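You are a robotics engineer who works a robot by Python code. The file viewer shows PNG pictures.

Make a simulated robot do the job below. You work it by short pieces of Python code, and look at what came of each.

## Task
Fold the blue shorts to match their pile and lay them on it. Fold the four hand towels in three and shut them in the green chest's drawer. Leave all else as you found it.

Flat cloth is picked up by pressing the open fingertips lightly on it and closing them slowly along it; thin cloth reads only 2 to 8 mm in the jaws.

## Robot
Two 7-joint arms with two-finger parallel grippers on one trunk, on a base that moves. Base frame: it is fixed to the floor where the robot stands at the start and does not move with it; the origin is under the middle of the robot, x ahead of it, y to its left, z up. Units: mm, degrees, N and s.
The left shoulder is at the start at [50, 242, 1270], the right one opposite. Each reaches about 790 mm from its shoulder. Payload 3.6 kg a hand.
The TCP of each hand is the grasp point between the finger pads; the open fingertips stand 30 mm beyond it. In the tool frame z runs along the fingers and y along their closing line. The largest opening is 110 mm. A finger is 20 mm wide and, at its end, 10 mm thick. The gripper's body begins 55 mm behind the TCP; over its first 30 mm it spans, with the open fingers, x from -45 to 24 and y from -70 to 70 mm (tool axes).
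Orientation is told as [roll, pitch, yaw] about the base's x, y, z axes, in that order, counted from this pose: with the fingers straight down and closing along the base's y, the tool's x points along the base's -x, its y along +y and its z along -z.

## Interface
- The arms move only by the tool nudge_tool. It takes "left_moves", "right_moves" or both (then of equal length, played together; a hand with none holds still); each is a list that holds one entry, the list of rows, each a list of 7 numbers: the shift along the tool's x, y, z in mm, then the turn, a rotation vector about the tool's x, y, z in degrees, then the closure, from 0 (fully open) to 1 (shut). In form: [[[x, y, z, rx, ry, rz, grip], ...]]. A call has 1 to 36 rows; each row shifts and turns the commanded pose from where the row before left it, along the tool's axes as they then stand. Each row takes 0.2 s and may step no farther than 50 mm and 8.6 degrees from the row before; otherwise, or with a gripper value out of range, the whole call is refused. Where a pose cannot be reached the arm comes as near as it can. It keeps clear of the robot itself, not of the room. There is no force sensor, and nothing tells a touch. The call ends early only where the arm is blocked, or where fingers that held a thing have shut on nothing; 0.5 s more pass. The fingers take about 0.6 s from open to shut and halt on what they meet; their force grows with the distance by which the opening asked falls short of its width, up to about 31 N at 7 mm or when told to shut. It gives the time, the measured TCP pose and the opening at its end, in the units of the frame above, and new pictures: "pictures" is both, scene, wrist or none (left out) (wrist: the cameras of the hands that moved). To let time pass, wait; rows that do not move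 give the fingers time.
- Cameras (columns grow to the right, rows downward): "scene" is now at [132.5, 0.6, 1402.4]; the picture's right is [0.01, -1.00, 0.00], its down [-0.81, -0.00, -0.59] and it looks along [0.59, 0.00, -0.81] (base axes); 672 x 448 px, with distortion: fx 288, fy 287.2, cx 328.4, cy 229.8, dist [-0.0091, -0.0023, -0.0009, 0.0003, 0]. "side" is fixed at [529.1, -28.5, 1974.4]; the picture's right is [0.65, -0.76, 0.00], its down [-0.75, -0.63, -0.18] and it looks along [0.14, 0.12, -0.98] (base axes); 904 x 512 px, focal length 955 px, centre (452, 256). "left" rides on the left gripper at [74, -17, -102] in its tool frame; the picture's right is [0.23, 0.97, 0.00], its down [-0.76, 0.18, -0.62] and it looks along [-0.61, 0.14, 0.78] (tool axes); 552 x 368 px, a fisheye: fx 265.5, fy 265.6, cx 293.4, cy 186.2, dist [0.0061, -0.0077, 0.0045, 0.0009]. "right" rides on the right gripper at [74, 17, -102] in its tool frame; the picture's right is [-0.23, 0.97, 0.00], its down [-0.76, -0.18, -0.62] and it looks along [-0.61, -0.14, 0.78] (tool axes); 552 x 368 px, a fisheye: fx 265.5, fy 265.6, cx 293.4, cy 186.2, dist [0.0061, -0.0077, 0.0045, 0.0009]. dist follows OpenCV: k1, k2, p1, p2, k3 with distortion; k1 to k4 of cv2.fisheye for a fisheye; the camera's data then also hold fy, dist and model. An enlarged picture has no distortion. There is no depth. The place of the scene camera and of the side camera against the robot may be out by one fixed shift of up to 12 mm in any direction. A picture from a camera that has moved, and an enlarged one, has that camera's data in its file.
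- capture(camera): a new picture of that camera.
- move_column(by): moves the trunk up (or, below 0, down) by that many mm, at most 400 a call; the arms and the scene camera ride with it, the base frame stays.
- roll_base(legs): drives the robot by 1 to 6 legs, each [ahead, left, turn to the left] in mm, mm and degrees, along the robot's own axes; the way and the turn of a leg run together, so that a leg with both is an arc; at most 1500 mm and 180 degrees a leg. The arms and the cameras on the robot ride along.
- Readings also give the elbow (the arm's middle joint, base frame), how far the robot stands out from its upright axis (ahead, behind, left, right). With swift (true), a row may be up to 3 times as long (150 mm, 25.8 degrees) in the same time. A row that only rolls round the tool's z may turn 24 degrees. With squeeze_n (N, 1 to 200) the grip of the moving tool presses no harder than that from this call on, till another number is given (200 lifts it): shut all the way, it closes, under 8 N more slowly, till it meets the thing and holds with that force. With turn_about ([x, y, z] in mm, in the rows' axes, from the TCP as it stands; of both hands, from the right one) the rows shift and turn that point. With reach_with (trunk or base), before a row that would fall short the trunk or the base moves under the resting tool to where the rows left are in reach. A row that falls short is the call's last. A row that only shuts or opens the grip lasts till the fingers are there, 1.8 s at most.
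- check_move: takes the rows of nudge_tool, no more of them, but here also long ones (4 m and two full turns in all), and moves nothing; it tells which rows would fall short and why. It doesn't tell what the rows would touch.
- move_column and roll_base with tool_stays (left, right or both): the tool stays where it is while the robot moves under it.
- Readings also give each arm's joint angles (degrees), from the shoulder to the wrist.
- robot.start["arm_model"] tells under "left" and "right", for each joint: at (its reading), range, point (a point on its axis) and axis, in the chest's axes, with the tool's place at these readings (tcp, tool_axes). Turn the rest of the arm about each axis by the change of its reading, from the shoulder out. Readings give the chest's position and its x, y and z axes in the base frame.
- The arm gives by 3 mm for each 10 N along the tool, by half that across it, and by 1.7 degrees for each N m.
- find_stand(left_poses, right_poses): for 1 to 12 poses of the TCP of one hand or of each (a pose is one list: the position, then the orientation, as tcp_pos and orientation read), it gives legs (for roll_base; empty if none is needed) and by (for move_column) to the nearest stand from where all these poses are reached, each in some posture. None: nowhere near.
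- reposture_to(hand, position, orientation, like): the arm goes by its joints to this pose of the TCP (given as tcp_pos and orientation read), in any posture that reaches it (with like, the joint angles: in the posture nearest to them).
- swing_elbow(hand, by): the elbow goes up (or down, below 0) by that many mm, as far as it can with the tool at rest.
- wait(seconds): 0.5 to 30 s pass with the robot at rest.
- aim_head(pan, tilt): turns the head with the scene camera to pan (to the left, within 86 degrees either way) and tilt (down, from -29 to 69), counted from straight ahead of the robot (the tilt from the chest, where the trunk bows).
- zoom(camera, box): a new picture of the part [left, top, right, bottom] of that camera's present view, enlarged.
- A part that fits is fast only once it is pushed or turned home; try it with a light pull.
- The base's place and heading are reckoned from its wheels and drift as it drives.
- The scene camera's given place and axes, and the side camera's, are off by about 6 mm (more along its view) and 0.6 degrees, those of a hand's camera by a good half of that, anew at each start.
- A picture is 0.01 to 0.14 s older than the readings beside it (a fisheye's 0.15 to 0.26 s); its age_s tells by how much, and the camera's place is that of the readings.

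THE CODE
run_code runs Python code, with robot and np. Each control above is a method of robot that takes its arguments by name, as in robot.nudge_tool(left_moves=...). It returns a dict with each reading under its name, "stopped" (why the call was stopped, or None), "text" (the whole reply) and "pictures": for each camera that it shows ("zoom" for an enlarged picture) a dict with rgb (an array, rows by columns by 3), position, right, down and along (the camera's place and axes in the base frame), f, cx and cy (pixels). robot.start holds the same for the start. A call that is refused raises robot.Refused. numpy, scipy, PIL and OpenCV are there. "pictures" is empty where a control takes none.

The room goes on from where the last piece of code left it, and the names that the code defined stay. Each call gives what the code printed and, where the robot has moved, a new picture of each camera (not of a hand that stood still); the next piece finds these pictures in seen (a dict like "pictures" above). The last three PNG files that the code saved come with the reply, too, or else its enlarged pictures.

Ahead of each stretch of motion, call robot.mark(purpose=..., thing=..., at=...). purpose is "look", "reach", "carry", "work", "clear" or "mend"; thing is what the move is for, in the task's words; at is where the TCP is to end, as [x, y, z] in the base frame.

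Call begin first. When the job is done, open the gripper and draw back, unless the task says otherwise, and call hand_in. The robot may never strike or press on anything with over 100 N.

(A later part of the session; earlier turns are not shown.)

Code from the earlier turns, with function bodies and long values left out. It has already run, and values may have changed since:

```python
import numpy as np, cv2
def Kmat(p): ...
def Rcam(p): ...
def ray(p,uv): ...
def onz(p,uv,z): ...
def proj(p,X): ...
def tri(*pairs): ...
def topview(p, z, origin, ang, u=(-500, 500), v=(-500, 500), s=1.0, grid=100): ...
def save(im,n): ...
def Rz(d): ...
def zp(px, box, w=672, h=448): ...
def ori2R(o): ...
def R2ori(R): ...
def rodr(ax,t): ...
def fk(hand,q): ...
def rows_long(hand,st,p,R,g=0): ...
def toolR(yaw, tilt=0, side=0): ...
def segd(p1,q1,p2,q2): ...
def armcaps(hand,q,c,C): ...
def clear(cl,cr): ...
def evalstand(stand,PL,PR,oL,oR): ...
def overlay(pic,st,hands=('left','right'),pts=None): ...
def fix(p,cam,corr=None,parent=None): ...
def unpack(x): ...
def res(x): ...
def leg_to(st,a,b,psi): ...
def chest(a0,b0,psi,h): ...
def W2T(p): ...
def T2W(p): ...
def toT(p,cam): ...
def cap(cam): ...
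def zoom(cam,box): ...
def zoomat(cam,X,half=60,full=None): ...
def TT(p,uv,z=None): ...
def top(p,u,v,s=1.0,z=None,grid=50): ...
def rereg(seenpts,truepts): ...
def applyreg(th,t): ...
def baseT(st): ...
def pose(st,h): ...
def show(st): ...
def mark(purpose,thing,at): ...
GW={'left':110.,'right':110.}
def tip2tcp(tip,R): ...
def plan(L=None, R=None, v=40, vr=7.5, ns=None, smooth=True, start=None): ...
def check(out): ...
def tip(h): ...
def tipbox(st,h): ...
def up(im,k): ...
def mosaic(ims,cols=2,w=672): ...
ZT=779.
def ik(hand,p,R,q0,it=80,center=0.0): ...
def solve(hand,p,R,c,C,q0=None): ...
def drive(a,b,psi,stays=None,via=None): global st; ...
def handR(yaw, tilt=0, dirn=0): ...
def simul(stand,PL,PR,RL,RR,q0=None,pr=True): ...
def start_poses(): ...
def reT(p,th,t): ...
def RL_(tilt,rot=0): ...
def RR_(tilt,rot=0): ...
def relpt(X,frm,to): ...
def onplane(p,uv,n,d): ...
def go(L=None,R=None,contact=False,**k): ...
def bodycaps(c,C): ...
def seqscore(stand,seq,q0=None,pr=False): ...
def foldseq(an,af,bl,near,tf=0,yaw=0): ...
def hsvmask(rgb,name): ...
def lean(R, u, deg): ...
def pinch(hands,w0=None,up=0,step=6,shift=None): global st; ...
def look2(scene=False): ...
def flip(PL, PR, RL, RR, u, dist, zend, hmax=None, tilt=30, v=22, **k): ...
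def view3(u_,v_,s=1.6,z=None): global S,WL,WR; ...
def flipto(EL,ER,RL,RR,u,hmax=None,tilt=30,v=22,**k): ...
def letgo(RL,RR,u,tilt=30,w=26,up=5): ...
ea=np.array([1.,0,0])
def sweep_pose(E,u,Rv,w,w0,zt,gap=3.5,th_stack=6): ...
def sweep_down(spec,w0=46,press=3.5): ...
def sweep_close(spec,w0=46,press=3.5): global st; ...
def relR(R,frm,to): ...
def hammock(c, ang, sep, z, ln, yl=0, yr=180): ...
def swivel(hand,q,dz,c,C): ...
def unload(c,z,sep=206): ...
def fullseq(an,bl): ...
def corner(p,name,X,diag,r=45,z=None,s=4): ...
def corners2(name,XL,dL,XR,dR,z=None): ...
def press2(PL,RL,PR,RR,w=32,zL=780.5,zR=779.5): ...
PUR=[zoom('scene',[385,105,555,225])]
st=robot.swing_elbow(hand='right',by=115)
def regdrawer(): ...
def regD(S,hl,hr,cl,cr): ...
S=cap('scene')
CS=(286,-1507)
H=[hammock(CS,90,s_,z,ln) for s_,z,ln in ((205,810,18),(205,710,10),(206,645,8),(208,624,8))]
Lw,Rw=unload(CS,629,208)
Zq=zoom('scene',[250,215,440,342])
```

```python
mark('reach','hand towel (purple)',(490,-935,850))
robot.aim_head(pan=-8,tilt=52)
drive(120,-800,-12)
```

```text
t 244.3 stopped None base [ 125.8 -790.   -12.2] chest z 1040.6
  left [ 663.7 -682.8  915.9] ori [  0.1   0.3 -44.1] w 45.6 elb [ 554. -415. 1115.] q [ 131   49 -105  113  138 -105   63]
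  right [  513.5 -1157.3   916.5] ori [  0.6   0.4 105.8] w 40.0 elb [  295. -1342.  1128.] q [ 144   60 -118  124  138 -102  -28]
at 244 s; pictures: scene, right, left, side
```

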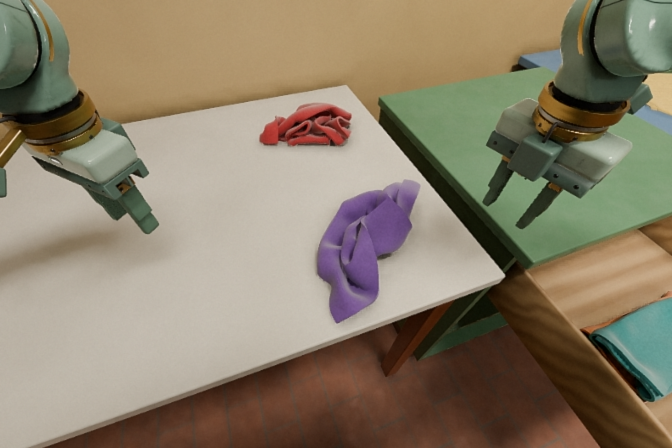

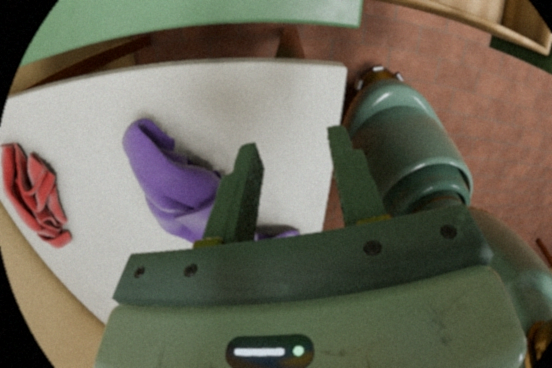

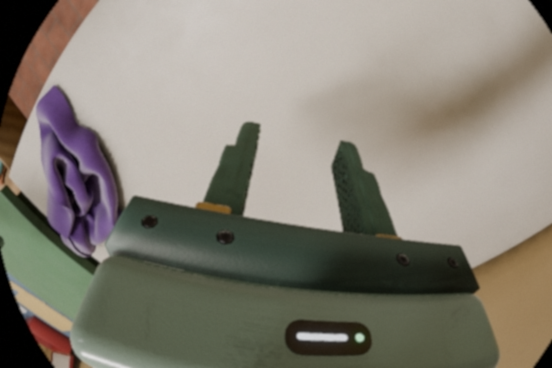

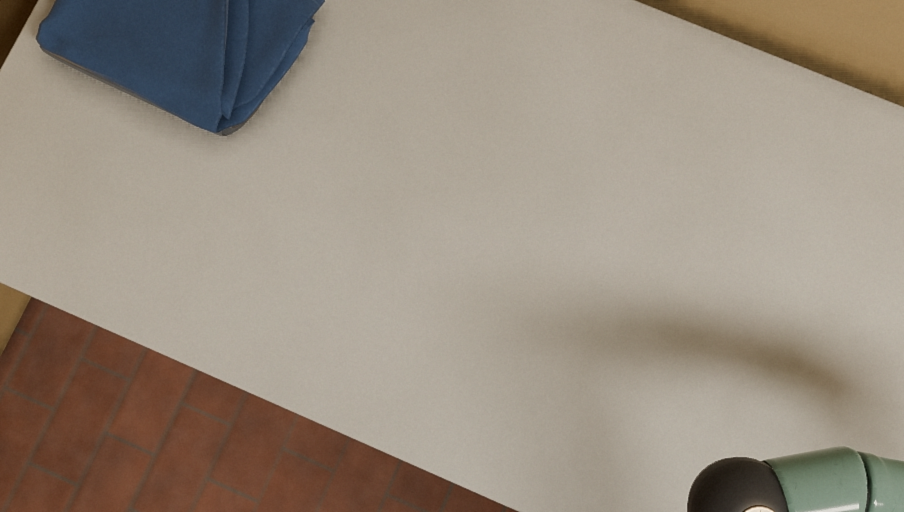

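```python
S=cap('scene')
P=TT(S,[(505,276),(347,85),(0,443),(130,124)],ZT+1);print(P)
def regT(S,FR,BR,FL):
    P=TT(S,[FR,BR,FL],ZT+1);th=np.degrees(np.arctan2(P[2,0]-P[0,0],P[2,1]-P[0,1]))*0.6+0.4*-np.degrees(np.arctan2(P[1,1]-P[0,1],P[1,0]-P[0,0]))
    Q=(Rz(th)@P.T).T;t=np.array([447-(Q[0,0]+Q[2,0])/2,-1188-(Q[0,1]+Q[1,1])/2,0]);applyreg(th,t);print('th',th,'res',Q+t)
regT(S,(505,276),(347,85),(0,443))
S=cap('scene');show(st)
Zs=zoom('scene',[260,170,490,325]);Zr=zoom('right',[100,100,260,260]);Zl=zoom('left',[0,70,170,275])
save(up(Zs['rgb'],1.6),'a.png');save(np.hstack([Zr['rgb'],Zl['rgb']]),'b.png')
save(np.vstack([zoom('scene',[330,172,440,245])['rgb'],zoom('scene',[300,205,410,278])['rgb']]),'c.png')
```

```text
[[  466.7 -1179.1   780. ]
 [ 1130.9 -1176.8   780. ]
 [  479.   -494.7   780. ]
 [ 1123.6  -594.6   780. ]]
th 0.5419792629215983 res [[  444.  -1192.3   780. ]
 [ 1108.3 -1183.7   780. ]
 [  450.   -507.9   780. ]]
t 244.3 stopped None base [  99.5 -806.5  -11.6] chest z 1040.6
  left [ 636.4 -694.1  915.9] ori [  0.1   0.3 -43.5] w 45.6 elb [ 524. -428. 1115.] q [ 131   49 -105  113  138 -105   63]
  right [  490.7 -1170.1   916.5] ori [  0.6   0.4 106.4] w 40.0 elb [  274. -1357.  1128.] q [ 144   60 -118  124  138 -102  -28]
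at 244 s; pictures: a.png, b.png, c.png
```

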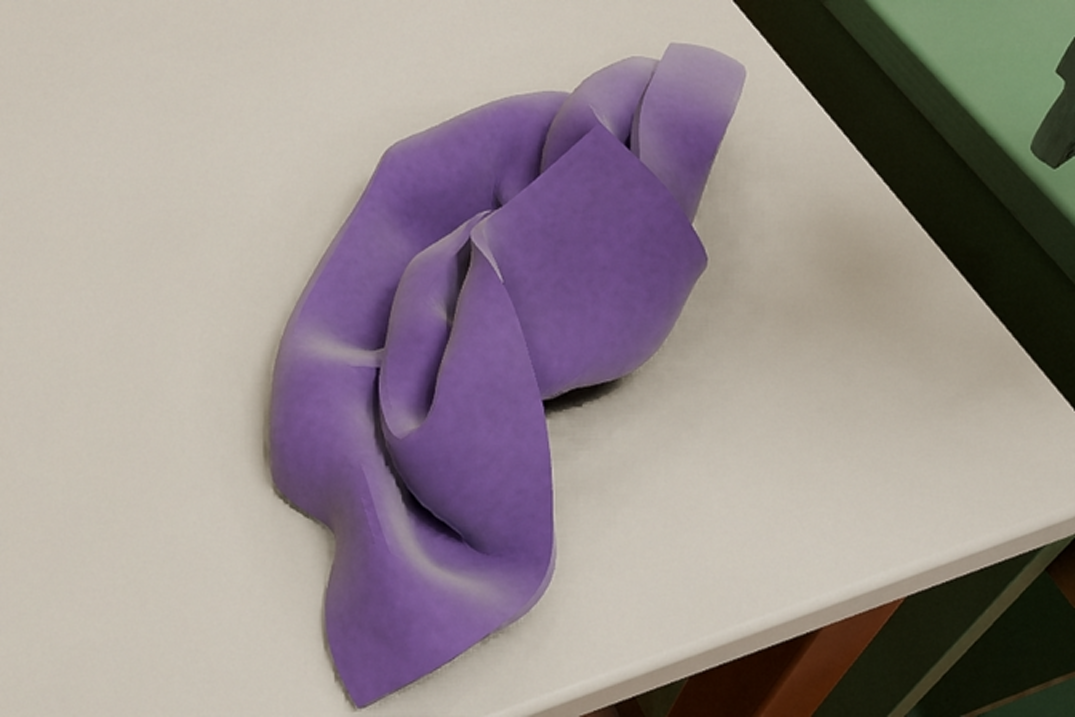

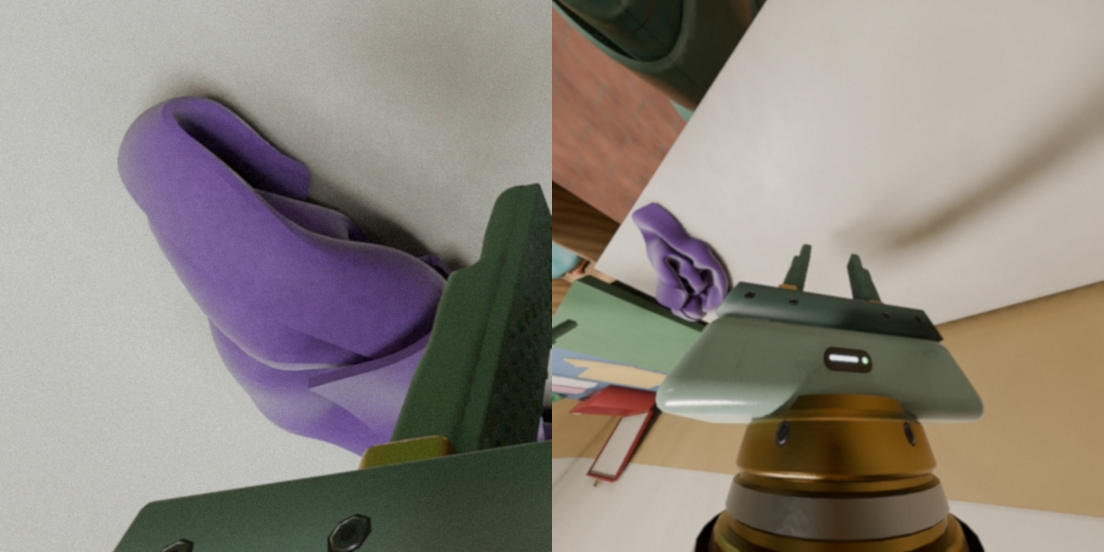

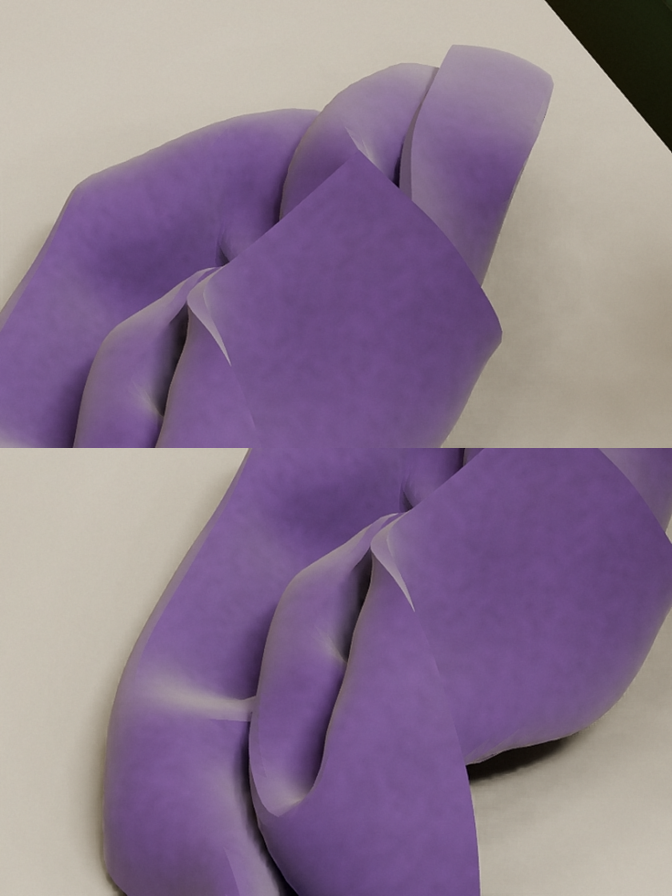

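```python
P0_=PUR[0]
Bc=tri((Zs,(374,77.5)),(Zr,(309,387)));print('B',Bc,tri((Zs,(374,77.5)),(P0_,(352,82))))
print('A',TT(Zs,[(225,442)],ZT+4),tri((Zs,(225,442)),(P0_,(325,425))))
print('twist',tri((Zs,(296,146)),(P0_,(301,150))))
print('hem2 bend',tri((Zs,(442,162)),(P0_,(430,148))),tri((Zs,(442,162)),(Zr,(428,338))))
print('hem1 bend',tri((Zs,(345,358)),(P0_,(405,350))))
print('loop bottom',tri((Zs,(252,272)),(P0_,(305,262))))
save(up(P0_['rgb'][20:440,150:470],2.2),'a.png')
```

```text
B (array([  606.3, -1059.4,   841.2]), [2.0, 2.0]) (array([  610.2, -1058.8,   844.9]), [3.4, 3.4])
A [[ 458.2 -916.5  783. ]] (array([ 464.7, -916.3,  782.8]), [6.2, 6.2])
twist (array([  587.6, -1001.8,   833.9]), [4.8, 4.8])
hem2 bend (array([  559.7, -1078.4,   823.4]), [5.8, 5.8]) (array([  557.3, -1076.2,   825.6]), [5.0, 5.0])
hem1 bend (array([ 482.2, -990.1,  783.8]), [2.9, 2.9])
loop bottom (array([ 531. , -954.2,  818.5]), [6.4, 6.4])
at 244 s; pictures: a.png
```

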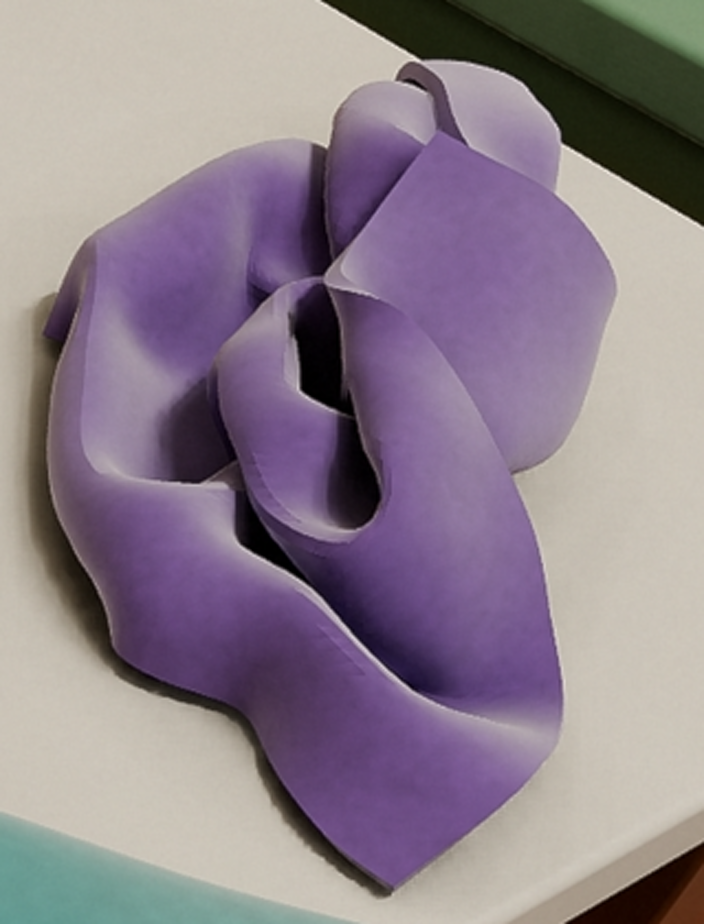

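```python
WR=cap('right');Zr2=zoomat('right',Bc[0]+[-10,0,-10],32,WR);Zs2=zoomat('scene',Bc[0],30,S)
save(np.hstack([Zr2['rgb'][52:500],Zs2['rgb']]),'a.png')
print(WR['position'],S['position'])
print('fold top',tri((Zs,(420,28)),(P0_,(345,48))), tri((Zs,(371,68)),(P0_,(349,62))))
```

```text
[  494.5 -1249.6  1022.4] [ 326.7 -859.  1179.8]
fold top (array([  658.3, -1119. ,   822.8]), [3.0, 3.0]) (array([  613. , -1055.8,   853.9]), [5.8, 5.8])
at 244 s; pictures: a.png
```

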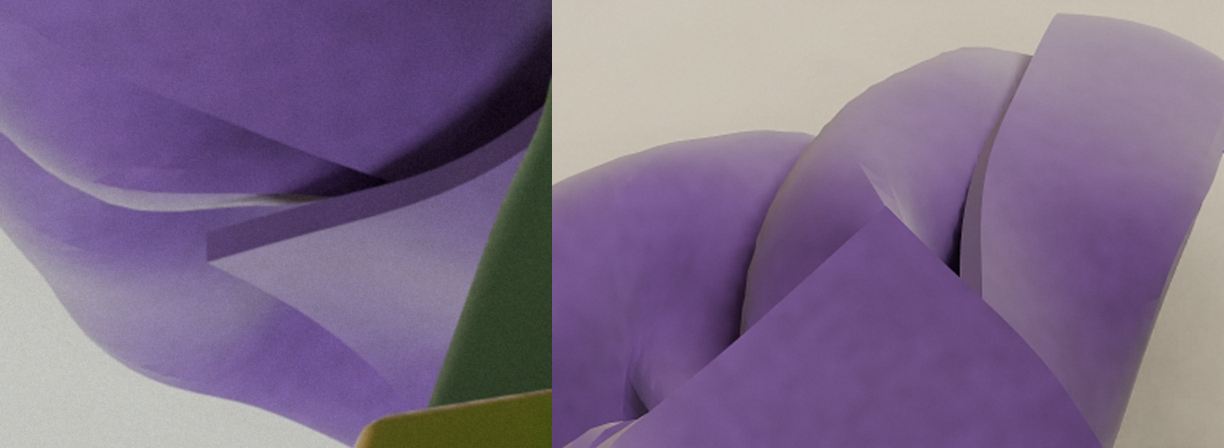

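```python
RA=toolR(-73);uA=Rz(17)@ea;vA=Rz(-73)@ea
B=tuple(float(x) for x in baseT(st))
A0=np.array([459,-916,0.]);GA=A0+19*uA+19*vA
print(seqscore((*B,-230),[((*GA[:2],783),RA,None,None),((540,-850,950),lean(RA,ea,25),None,None),((640,-760,1150),lean(toolR(-90),ea,60),None,None)],pr=True))
mark('reach','hand towel (purple)',(*GA[:2],845))
go(L=[((520,-880,870),toolR(-66),34),((*GA[:2],818),RA,32)],v=[40,25])
WL=cap('left');save(top(WL,(430,560),(-1010,-870),5,ZT+4,10),'a.png')
```

```text
0 137 112 [ 115    4 -102  109  120  -91   70] [ 144   60 -118  124  138 -102  -28] [ 578. -663. 1069.] [  271. -1353.  1130.]
0 137 -2 [ 143   18  -97  125  130 -103   76] [ 144   60 -118  124  138 -102  -28] [ 534. -581. 1211.] [  271. -1353.  1130.]
0 137 -2 [ 155   36  -90  125  121 -124   48] [ 144   60 -118  124  138 -102  -28] [ 484. -474. 1235.] [  271. -1353.  1130.]
(0, 137, -2, 15, 1069)
10 rows; err {'left': array([ 0.7, -0.1,  0.3])} tips {'left': array([ 483.4, -928.6,  818.3])}
t 246.7 stopped None base [  99.5 -806.5  -11.6] chest z 1040.5
  left [ 483.4 -928.7  848.3] ori [ -0.1   0.2 -73.1] w 33.5 elb [ 575. -661. 1100.] q [ 121    5 -101  110  127  -92   69]
  right [  491.1 -1169.8   916.4] ori [  0.6   0.4 106.4] w 40.0 elb [  274. -1357.  1128.] q [ 144   60 -118  124  138 -102  -28]
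at 247 s; pictures: scene, left, side, a.png
```

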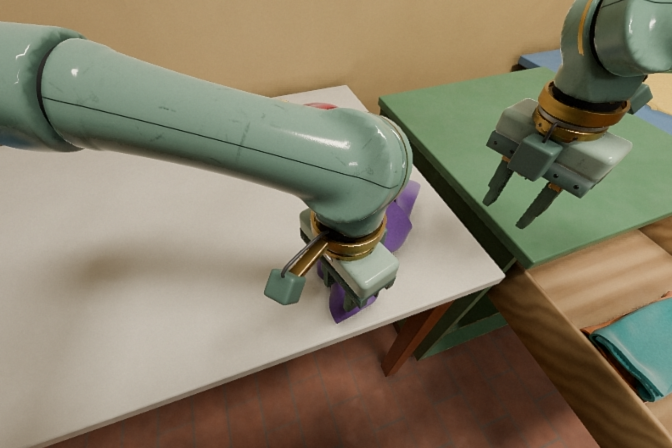

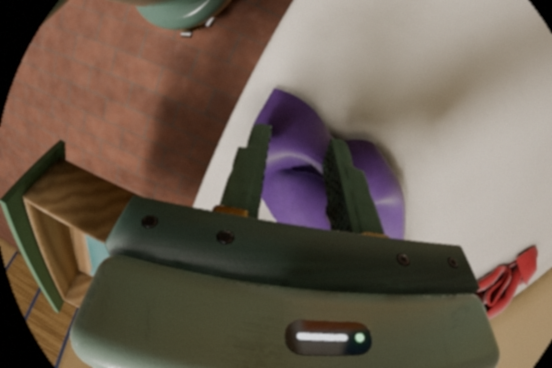

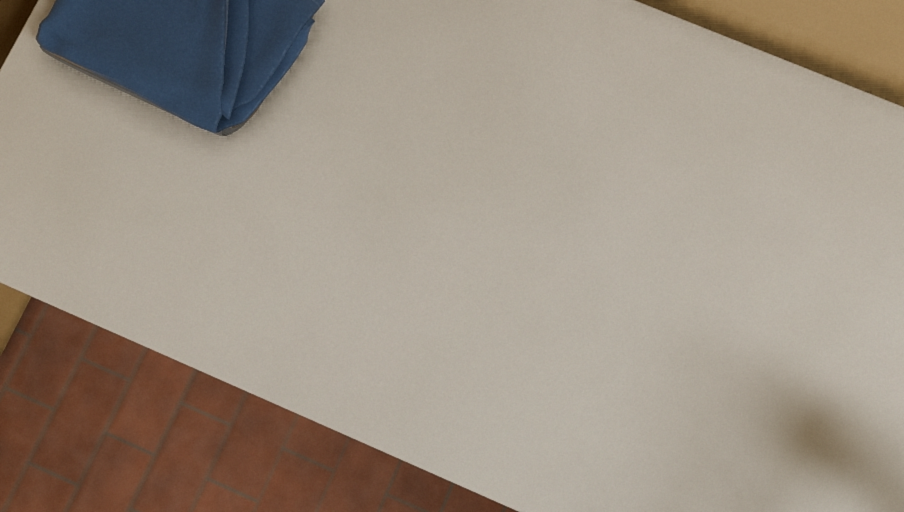

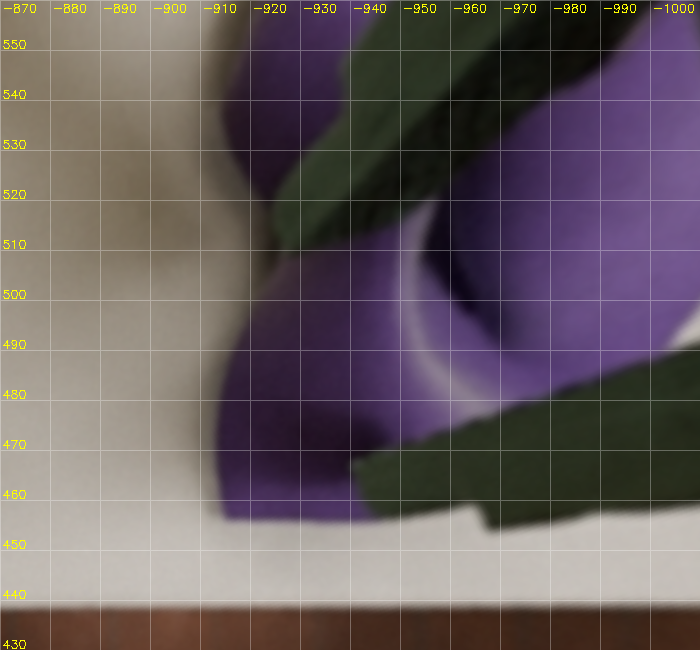

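```python
RA=toolR(-88)
go(L=[((475,-932,795),RA,32),((475,-932,780),None)],v=[13,8],contact=True)
pinch(['left'],shift=ea*6,step=5)
save(zoom('left',[200,50,400,200])['rgb'],'a.png')
```

```text
4 rows; err {'left': array([-0.4,  0.1,  4.1])} tips {'left': array([ 474.7, -932. ,  784.1])}
t 248.2 stopped None base [  99.5 -806.5  -11.6] chest z 1041.0
  left [ 474.6 -931.9  814.1] ori [  0.2  -0.2 -88.1] w 31.0 elb [ 580. -668. 1061.] q [ 114    4 -100  111  120  -94   58]
  right [  490.6 -1169.5   916.3] ori [  0.6   0.4 106.4] w 40.0 elb [  274. -1357.  1128.] q [ 144   60 -118  124  138 -102  -28]
press {'left': array([ 1.6,  0.1, -4.1])} w {'left': 3.4} tips {'left': array([ 479.4, -932.2,  784.1])} None
at 250 s; pictures: scene, left, side, a.png
```

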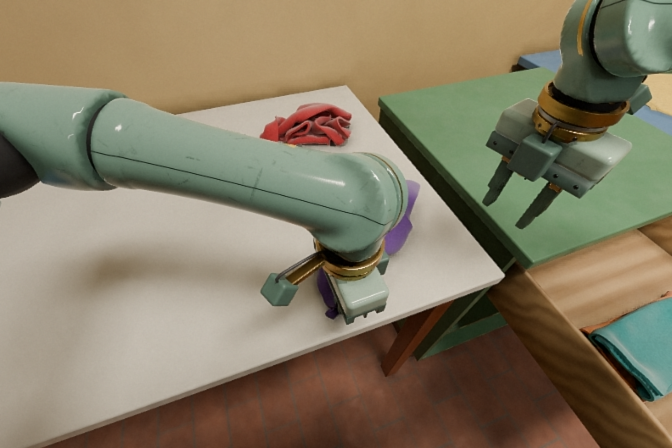

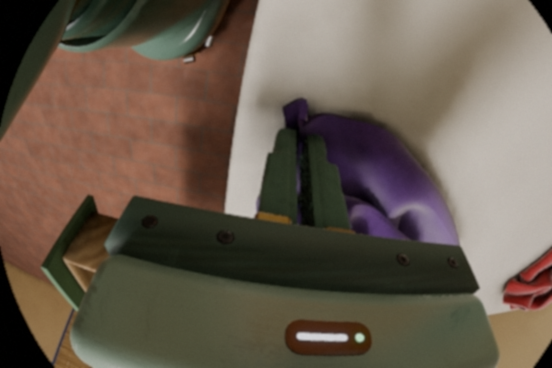

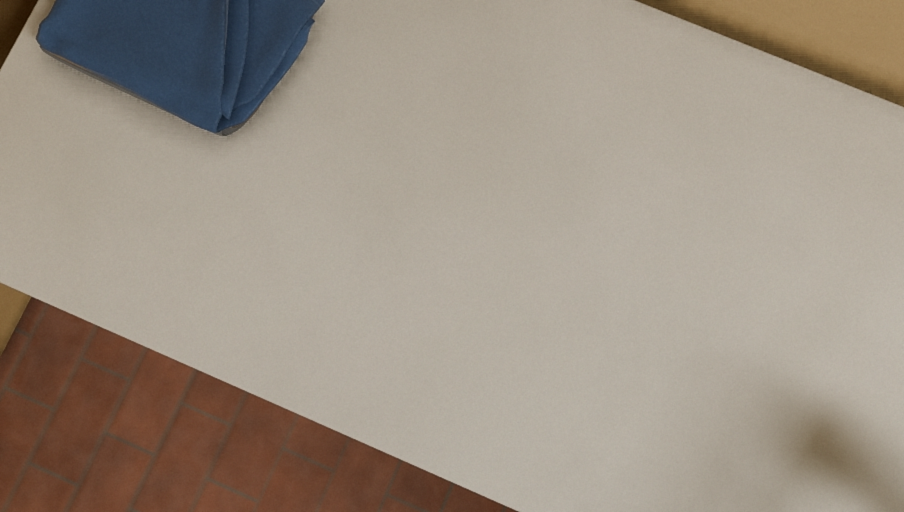

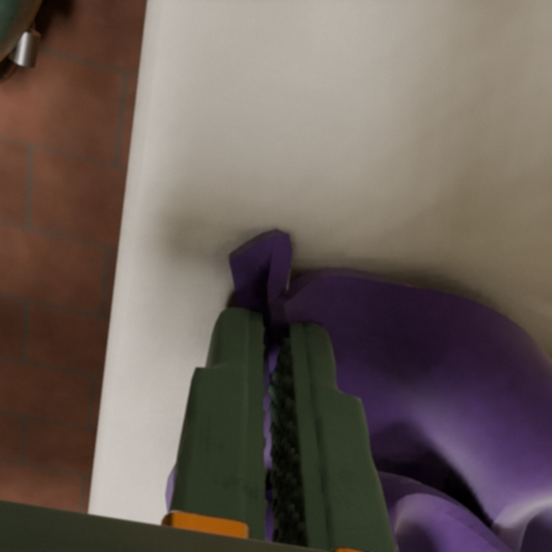

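```python
dL=Rz(-30)@ea
wl=[((505,-925,860),lean(RA,dL,8)),((600,-880,1030),lean(RA,dL,32)),((700,-790,1255),lean(RA,dL,58))]
wr=[((495,-1175,890),toolR(105),40),((530,-1170,915),lean(toolR(95),Rz(60)@ea,15),45),((580,-1080,950),lean(toolR(80),Rz(60)@ea,45),50)]
print(seqscore((*B,-230),[(*l[:2],*r[:2]) for l,r in zip(wl,wr)],pr=True))
mark('work','hand towel (purple)',(675,-775,1270))
go(L=wl,R=wr,v=[18,30,35])
```

```text
0 159 63 [123   9 -95 114 124 -97  58] [ 144   61 -118  122  138 -102  -29] [ 574. -639. 1115.] [  269. -1355.  1127.]
0 159 51 [ 137   26  -84  116  123 -103   49] [ 142   66 -114  116  140  -93  -32] [ 546. -538. 1180.] [  251. -1364.  1113.]
0 159 51 [ 142   38  -68   98  116 -105   21] [ 133   67 -107  117  138  -59  -34] [ 515. -470. 1193.] [  256. -1367.  1093.]
(0, 159, 51, 22, 1093)
20 rows; err {'left': array([-2.3,  1.7,  1.6]), 'right': array([ 0.8,  0.2, -0.2])} tips {'left': array([ 697.8, -788.1, 1256.6]), 'right': array([  580.8, -1079.9,   949.7])}
t 254.3 stopped None base [  99.5 -806.5  -11.6] chest z 1040.6
  left [ 675.7 -775.6 1272.5] ori [  53.7  -26.5 -101.4] w 2.8 elb [ 512. -470. 1194.] q [ 143   39  -68   98  117 -106   21]
  right [  570.2 -1098.2   971. ] ori [-19.  -41.4  87.3] w 49.0 elb [  258. -1370.  1094.] q [ 135   66 -108  118  138  -59  -33]
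at 254 s; pictures: scene, right, left, side
```

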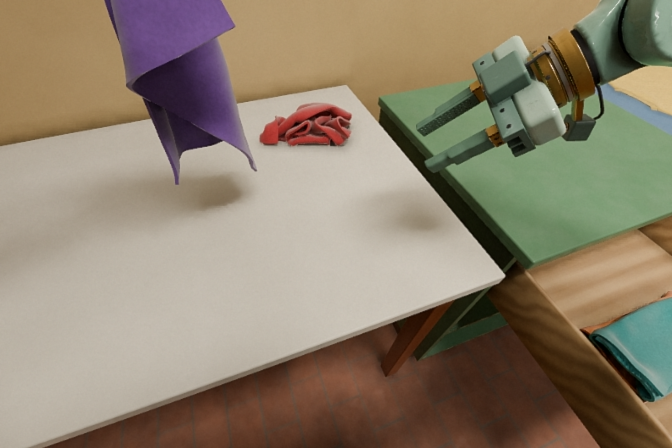

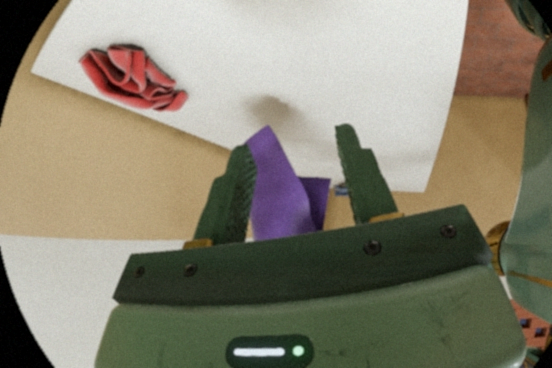

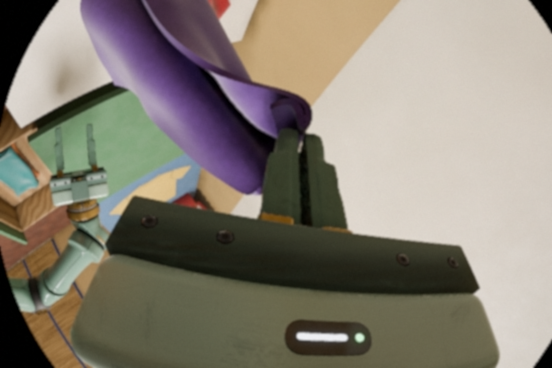

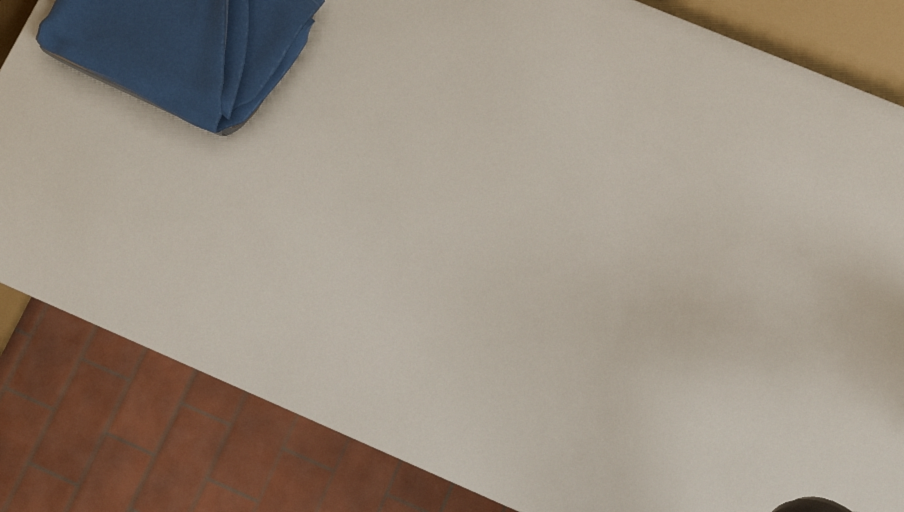

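```python
S=cap('scene');WL=cap('left');WR=cap('right')
Zs=zoom('scene',[60,0,330,200]);Zl=zoom('left',[70,0,330,200])
save(np.hstack([np.pad(Zs['rgb'],((0,552-Zs['rgb'].shape[0]),(0,0),(0,0))),Zl['rgb']]),'a.png')
print('low corners',tri((S,(256,170)),(WR,(268,125))),tri((S,(177,184)),(WR,(330,179))))
r_=ray(S,[(234,26)])[0];o=S['position']
for t in range(300,480,20):
    X=o+r_*t;print(t,X,round(np.linalg.norm(X-tip('left'))),proj(Zl,X)[0],proj(WR,X)[0])
```

```text
low corners (array([ 738. , -865.8,  843.5]), [2.9, 2.9]) (array([ 659.5, -759.4,  913.1]), [1.9, 1.9])
300 [ 615.  -875.  1096.7] 200 [159.  327.5] [323.2 299.6]
320 [ 634.2 -876.1 1091.1] 198 [195.2 313.6] [310.3 293.6]
340 [ 653.4 -877.1 1085.6] 198 [227.3 301.2] [297.7 287.5]
360 [ 672.5 -878.2 1080. ] 200 [255.9 290.2] [285.4 281.5]
380 [ 691.7 -879.3 1074.5] 204 [281.6 280.4] [273.6 275.5]
400 [ 710.9 -880.4 1069. ] 210 [304.8 271.4] [262.3 269.6]
420 [ 730.1 -881.5 1063.4] 217 [325.8 263.3] [251.4 263.8]
440 [ 749.3 -882.6 1057.9] 226 [345. 256.] [241.  258.2]
460 [ 768.5 -883.7 1052.3] 236 [362.6 249.2] [231.2 252.6]
at 258 s; pictures: a.png
```

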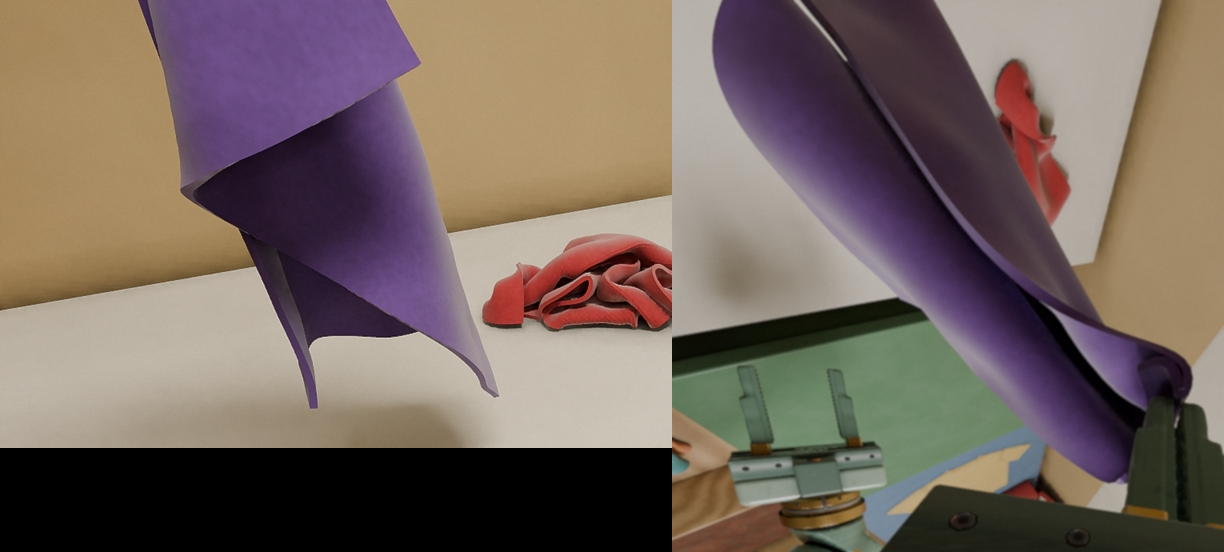

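```python
def epi(p1,uv1,p2,poly,lo=150,hi=900):
    # point on ray of p1 whose image in p2 is nearest the polyline
    r_=ray(p1,[uv1])[0];t=np.arange(lo,hi,1.);X=p1['position']+t[:,None]*r_;q=proj(p2,X)
    poly=np.array(poly,float);pp=np.vstack([np.linspace(poly[i],poly[i+1],60) for i in range(len(poly)-1)])
    d=np.linalg.norm(q[:,None]-pp[None],axis=2).min(1);k=d.argmin();return X[k],round(d[k],1)
Bc=tri((Zs,(421,64)),(Zl,(231,300)));print(Bc)
hem=[(231,300),(290,360),(340,405),(400,455),(445,482)];longe=[(231,300),(160,232),(100,160),(55,95),(41,45)]
print(epi(Zs,(388,0),Zl,hem),epi(Zs,(350,103),Zl,longe),epi(Zs,(280,138),Zl,longe),epi(Zs,(181,190),Zl,longe))
```

```text
(array([ 655.3, -875.7, 1085.6]), [0.6, 0.6])
(array([ 655.2, -868.2, 1107.4]), np.float64(0.5)) (array([ 639. , -843.1, 1079.3]), np.float64(0.6)) (array([ 628.9, -813.8, 1073.6]), np.float64(0.4)) (array([ 629.4, -770.4, 1059.6]), np.float64(56.2))
at 258 s; pictures: none, as the robot has not moved
```

```python
def unit(v): v=np.array(v,float);return v/np.linalg.norm(v)
def frame(f,n,xsign):
    # tool z=f (fingers), y=closing along n; choose the sign so that tool x is along xsign
    z=unit(f);y=unit(np.array(n)-z*(z@np.array(n)));x=np.cross(y,z)
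    if x@np.array(xsign)<0: y=-y;x=-x
    return np.stack([x,y,z],1)
hemd=unit([0,7.5,22]);lng=unit([-26.4,61.9,-12]);nrm=unit(np.cross(hemd,lng));f=unit(lng-hemd*(lng@hemd));print(nrm,f)
rot=-42;T0=tip('left');T1=T0+[10,-20,-50];Rt=Rz(rot)
B1=T1+Rt@(Bc[0]-T0);hem1,f1,n1=Rt@hemd,Rt@f,Rt@nrm
RB=frame(f1,n1,[0,0,-1]);pre=B1+hem1*20-f1*55
RL1=Rt@pose(st,'left')[1]
print(B1,pre,R2ori(RB))
print(seqscore((*B,-230),[(T1,RL1,pre,RB),(T1,RL1,pre+f1*82,RB)],pr=True))
mark('reach','hand towel (purple)',pre-30*f1)
go(L=[(T1,RL1)],R=[(pre,RB,44)],v=20,vr=5)
```

```text
[-0.9 -0.4  0.1] [-0.4  0.9 -0.3]
[ 617.6 -844.7 1035.6] [ 605.8 -889.9 1070.9] [ 22.9 -71.2  48. ]
0 153 112 [120  40 -51  88 133 -94 -33] [128  45 -96 113 152 -29 -25] [ 549. -464. 1109.] [  357. -1312.  1116.]
0 128 112 [120  40 -51  88 133 -94 -33] [ 128   32 -100  108  146  -18  -25] [ 549. -464. 1109.] [  409. -1259.  1128.]
(0, 128, 112, 12, 1109)
12 rows; err {'left': array([ 0.1, -0.4, -0.9]), 'right': array([ 0.3, -0.5,  0.7])} tips {'left': array([ 707.9, -808.5, 1205.7]), 'right': array([ 606.2, -890.4, 1071.5])}
t 261.1 stopped None base [  99.5 -806.5  -11.6] chest z 1041.2
  left [ 699.9 -784.4 1221.6] ori [  53.7  -26.5 -143.5] w 2.8 elb [ 549. -466. 1106.] q [120  40 -50  88 134 -96 -32]
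  right [ 597.3 -917.6 1080.5] ori [ 22.6 -71.1  48.1] w 42.8 elb [  365. -1316.  1096.] q [122  45 -88 114 142 -32 -15]
at 261 s; pictures: scene, right, left, side
```

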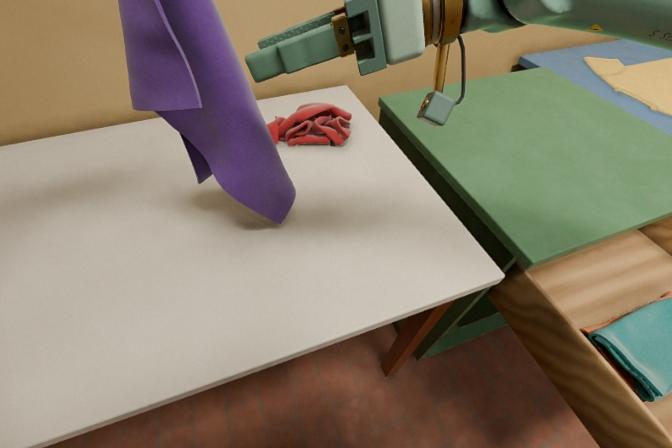

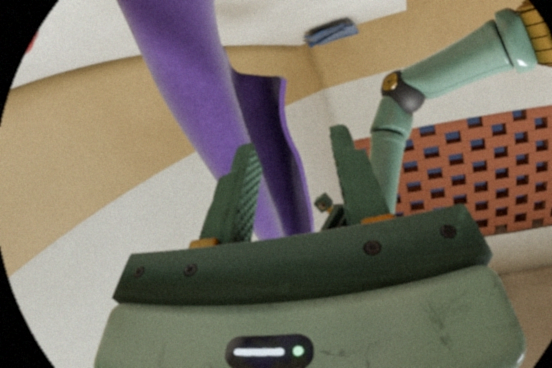

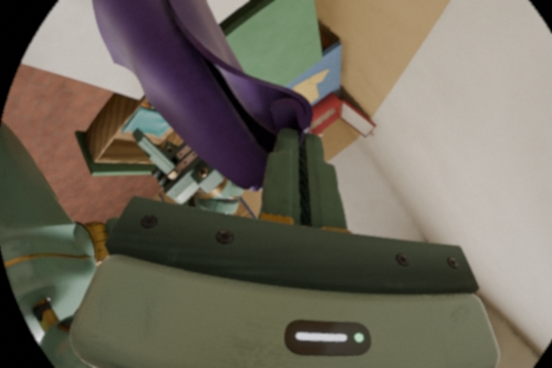

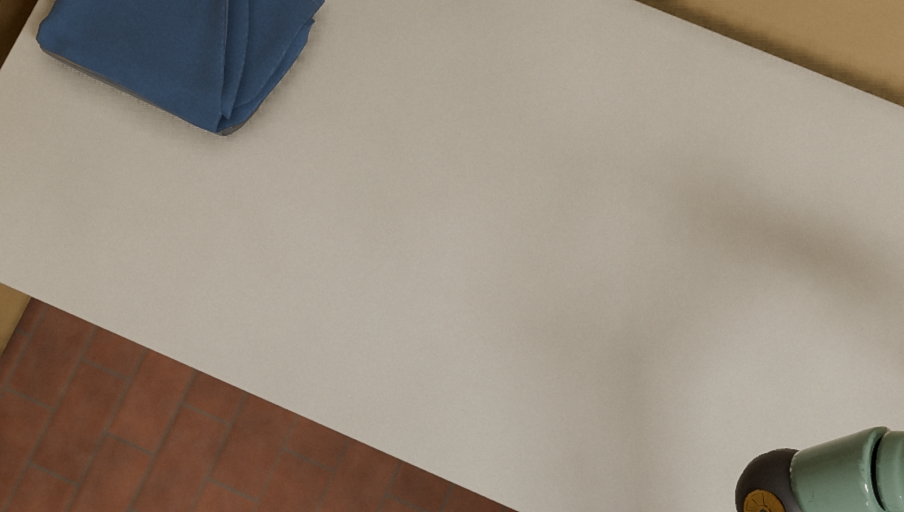

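```python
S=cap('scene');WR=cap('right')
Zs=zoom('scene',[110,0,310,133]);Zr=zoom('right',[200,40,380,240])
save(np.hstack([np.pad(overlay(Zs,st,['right'],pts=[B1]),((0,552-448),(0,0),(0,0))),overlay(Zr,st,['right'],pts=[B1])]),'a.png')
print(tri((S,(201,107)),(WR,(284,79))))
```

```text
(array([ 626. , -826.3, 1027.5]), [1.7, 1.7])
at 262 s; pictures: a.png
```

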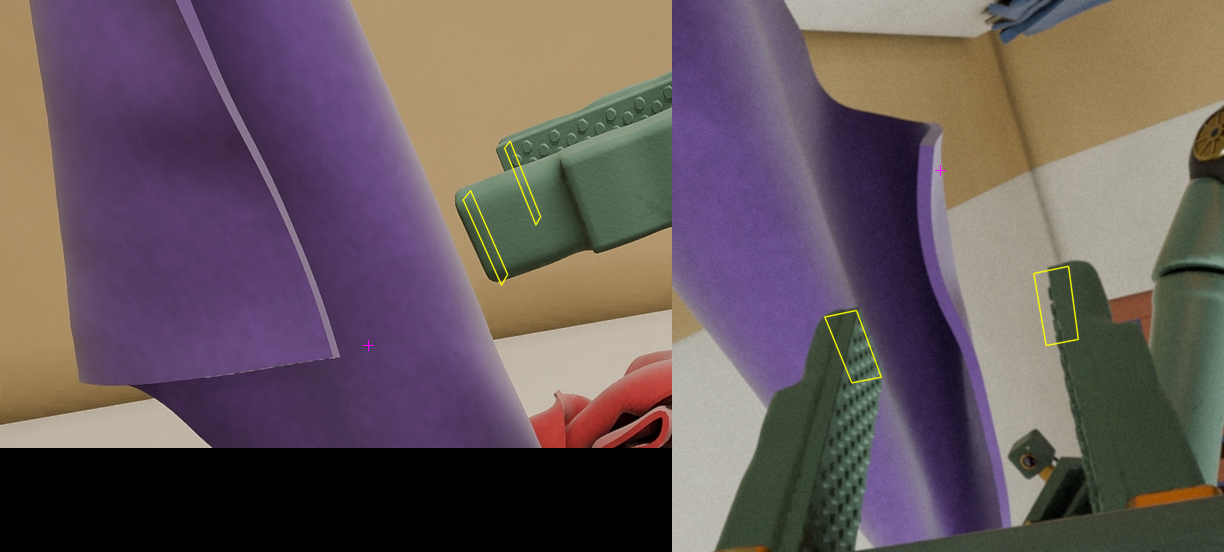

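```python
Bc=tri((Zs,(336,357)),(Zr,(263,132)));print(Bc)
hem=[(265,128),(254,150),(254,220),(262,275),(283,335),(305,400),(325,470),(333,525)]
HP=[epi(Zs,p,Zr,hem) for p in ((322,305),(283,215),(225,105))];print(HP)
LP=[epi(Zs,p,Zr,[(258,124),(220,118),(175,108),(150,88)]) for p in ((280,366),(230,374),(130,386))];print(LP)
p,R=pose(st,'right');tp=tip('right')
for X in [Bc[0]]+[h[0] for h in HP]+[l[0] for l in LP]: print(R.T@(X-tp))
```

```text
(array([ 622.2, -834. , 1027.7]), [3.3, 3.3])
[(array([ 630.5, -835. , 1043.1]), np.float64(1.1)), (array([ 638.3, -832.2, 1065.3]), np.float64(0.5)), (array([ 642. , -827.1, 1091.2]), np.float64(0.9))]
[(array([ 646.9, -815.1, 1019. ]), np.float64(20.1)), (array([ 653.8, -798.6, 1015.5]), np.float64(12.6)), (array([ 670. , -764.4, 1008.8]), np.float64(3.0))]
[24.5 -0.7 69. ]
[ 8.3 -6.9 66. ]
[-15.1 -10.4  64.2]
[-41.7  -8.9  62.2]
[ 22.8 -18.3  96.1]
[ 20.6 -19.4 114.2]
[ 15.2 -23.5 152. ]
at 262 s; pictures: none, as the robot has not moved
```

```python
mark('reach','hand towel (purple)',tp+R@[4,-11,65])
go(R=[(tp+R@[4,-9,50],R,38),(tp+R@[4,-11,95],R,36)],v=[18,12])
save(mosaic([zoom('right',[200,60,380,240])['rgb'],zoomat('scene',tip('right'),70)['rgb']],w=552),'a.png')
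```

```text
7 rows; err {'right': array([-0.4,  1. ,  0.5])} tips {'right': array([ 643.3, -807.9, 1038.6])}
t 264.0 stopped None base [  99.5 -806.5  -11.6] chest z 1040.6
  left [ 699.7 -784.1 1221.8] ori [  53.7  -26.5 -143.5] w 2.8 elb [ 549. -466. 1106.] q [120  40 -50  88 134 -96 -32]
  right [ 634.5 -835.3 1047.4] ori [ 23.6 -71.4  47.5] w 36.9 elb [  426. -1254.  1099.] q [121  30 -94 105 133 -22 -14]
at 264 s; pictures: scene, right, side, a.png
```

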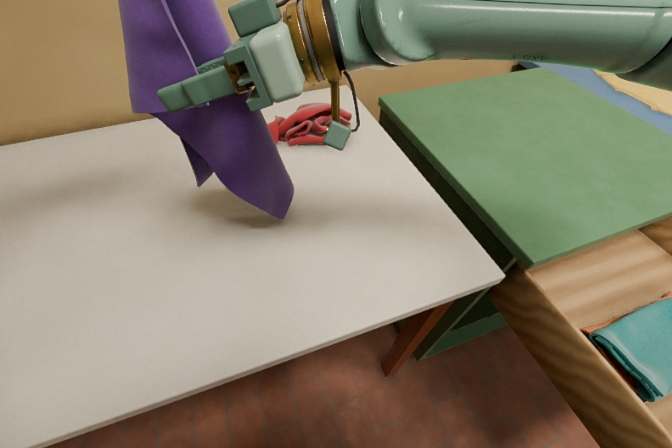

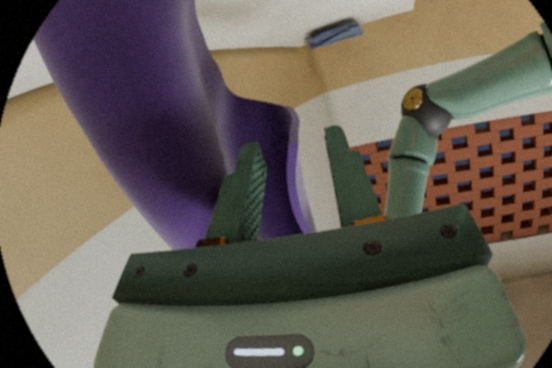

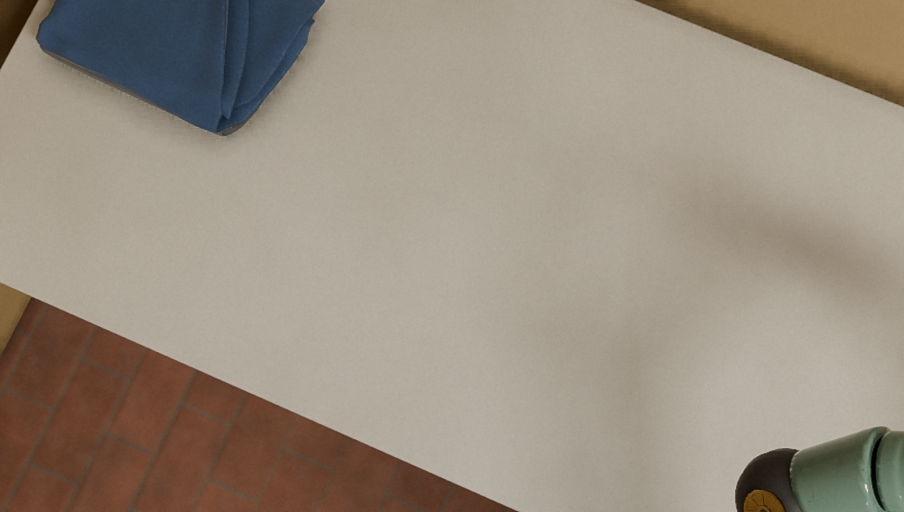

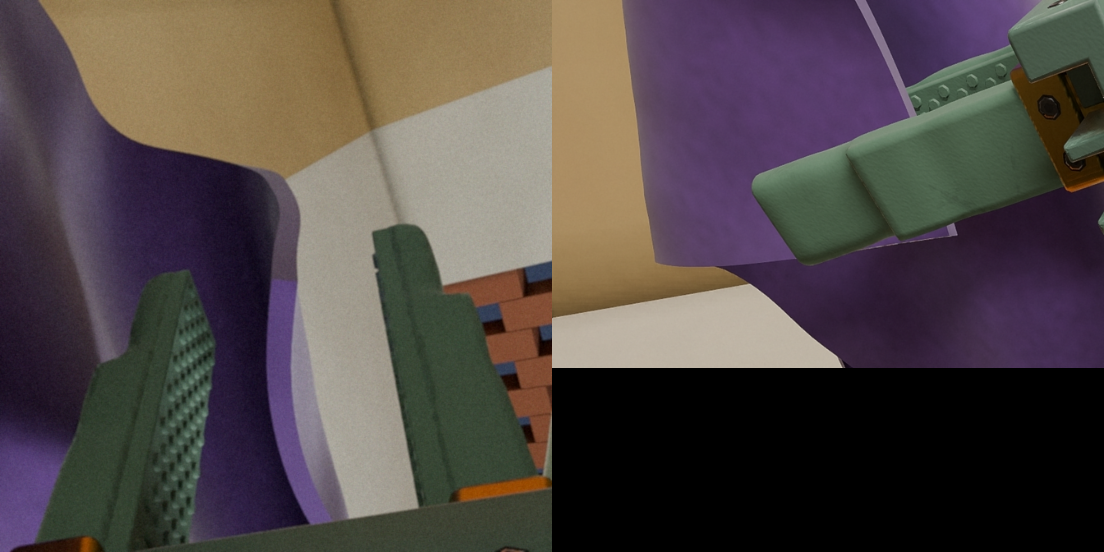

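```python
st=robot.nudge_tool(right_moves=[[[0,0,0,0,0,0,1]]]);GW['right']=0;print(st['right_grip_width'],st['stopped'])
WS=(205,-640,0)
def held(a,z,ln,bc=-640,sep=232):
    return ((a,bc+sep/2,z),lean(toolR(-90),ea,ln)),((a,bc-sep/2,z),lean(toolR(90),ea,ln))
def to_now(w,frm):
    B=baseT(st);return (relpt(w[0],frm,B),relR(w[1],frm,B))
l,r=held(800,1215,62);l=to_now(l,WS);r=to_now(r,WS);print(l[0],r[0])
print(seqscore((*B,-230),[(*l,*r)],pr=True))
mark('work','hand towel (purple)',l[0])
go(L=[l],R=[r],v=16,vr=6)
```

```text
2.8 None
[ 705.7 -812.7 1215. ] [  659.  -1039.9  1215. ]
0 132 111 [ 143   31  -77  105  107 -116   19] [ 169   30 -109  105  108  -85   11] [ 522. -507. 1206.] [  293. -1228.  1281.]
(0, 132, 111, 1, 1206)
19 rows; err {'left': array([-0.9, -1.7,  0.8]), 'right': array([0.3, 1.3, 0.9])} tips {'left': array([ 704.8, -814.4, 1215.9]), 'right': array([  659.2, -1038.6,  1215.8])}
t 269.6 stopped None base [  99.5 -806.5  -11.6] chest z 1040.4
  left [ 678.8 -809.  1229.9] ori [  62.1    0.1 -101.8] w 2.8 elb [ 522. -509. 1205.] q [ 144   31  -77  105  107 -116   19]
  right [  633.3 -1033.3  1230. ] ori [-61.8   0.1  78.4] w 2.8 elb [  341. -1246.  1238.] q [ 154   31  -89  104  108 -104   16]
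at 270 s; pictures: scene, right, left, side
```

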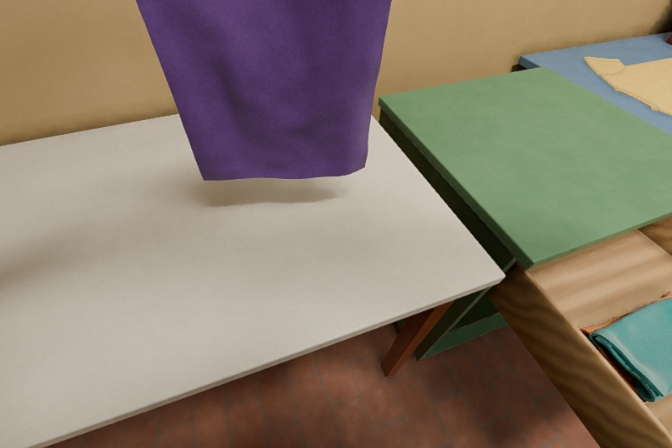

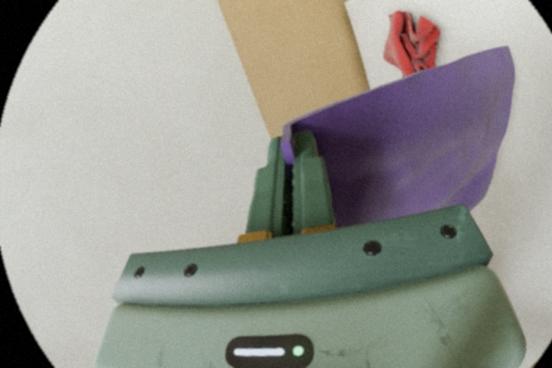

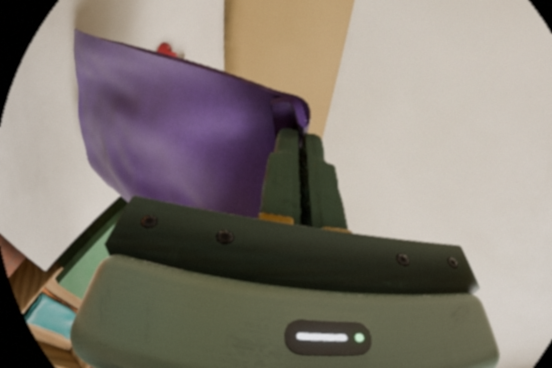

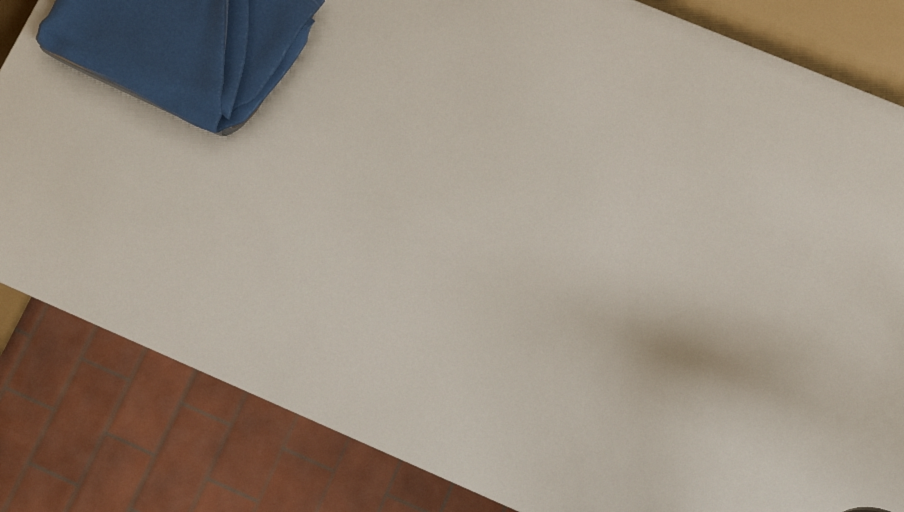

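```python
mark('carry','hand towel (purple)',(740,-524,1230))
robot.aim_head(pan=0,tilt=52)
drive(165,-640,0)
S=cap('scene');WL=cap('left');WR=cap('right')
```

```text
t 272.9 stopped None base [ 163.1 -641.3    0.2] chest z 1040.3
  left [ 732.1 -523.6 1229.8] ori [ 62.1   0.2 -90.2] w 2.8 elb [ 518. -261. 1205.] q [ 144   31  -77  105  107 -116   19]
  right [ 732.5 -752.5 1230.1] ori [-61.9   0.1  90. ] w 2.8 elb [  490. -1019.  1237.] q [ 154   31  -89  105  108 -104   16]
at 273 s; pictures: scene, right, left, side
```

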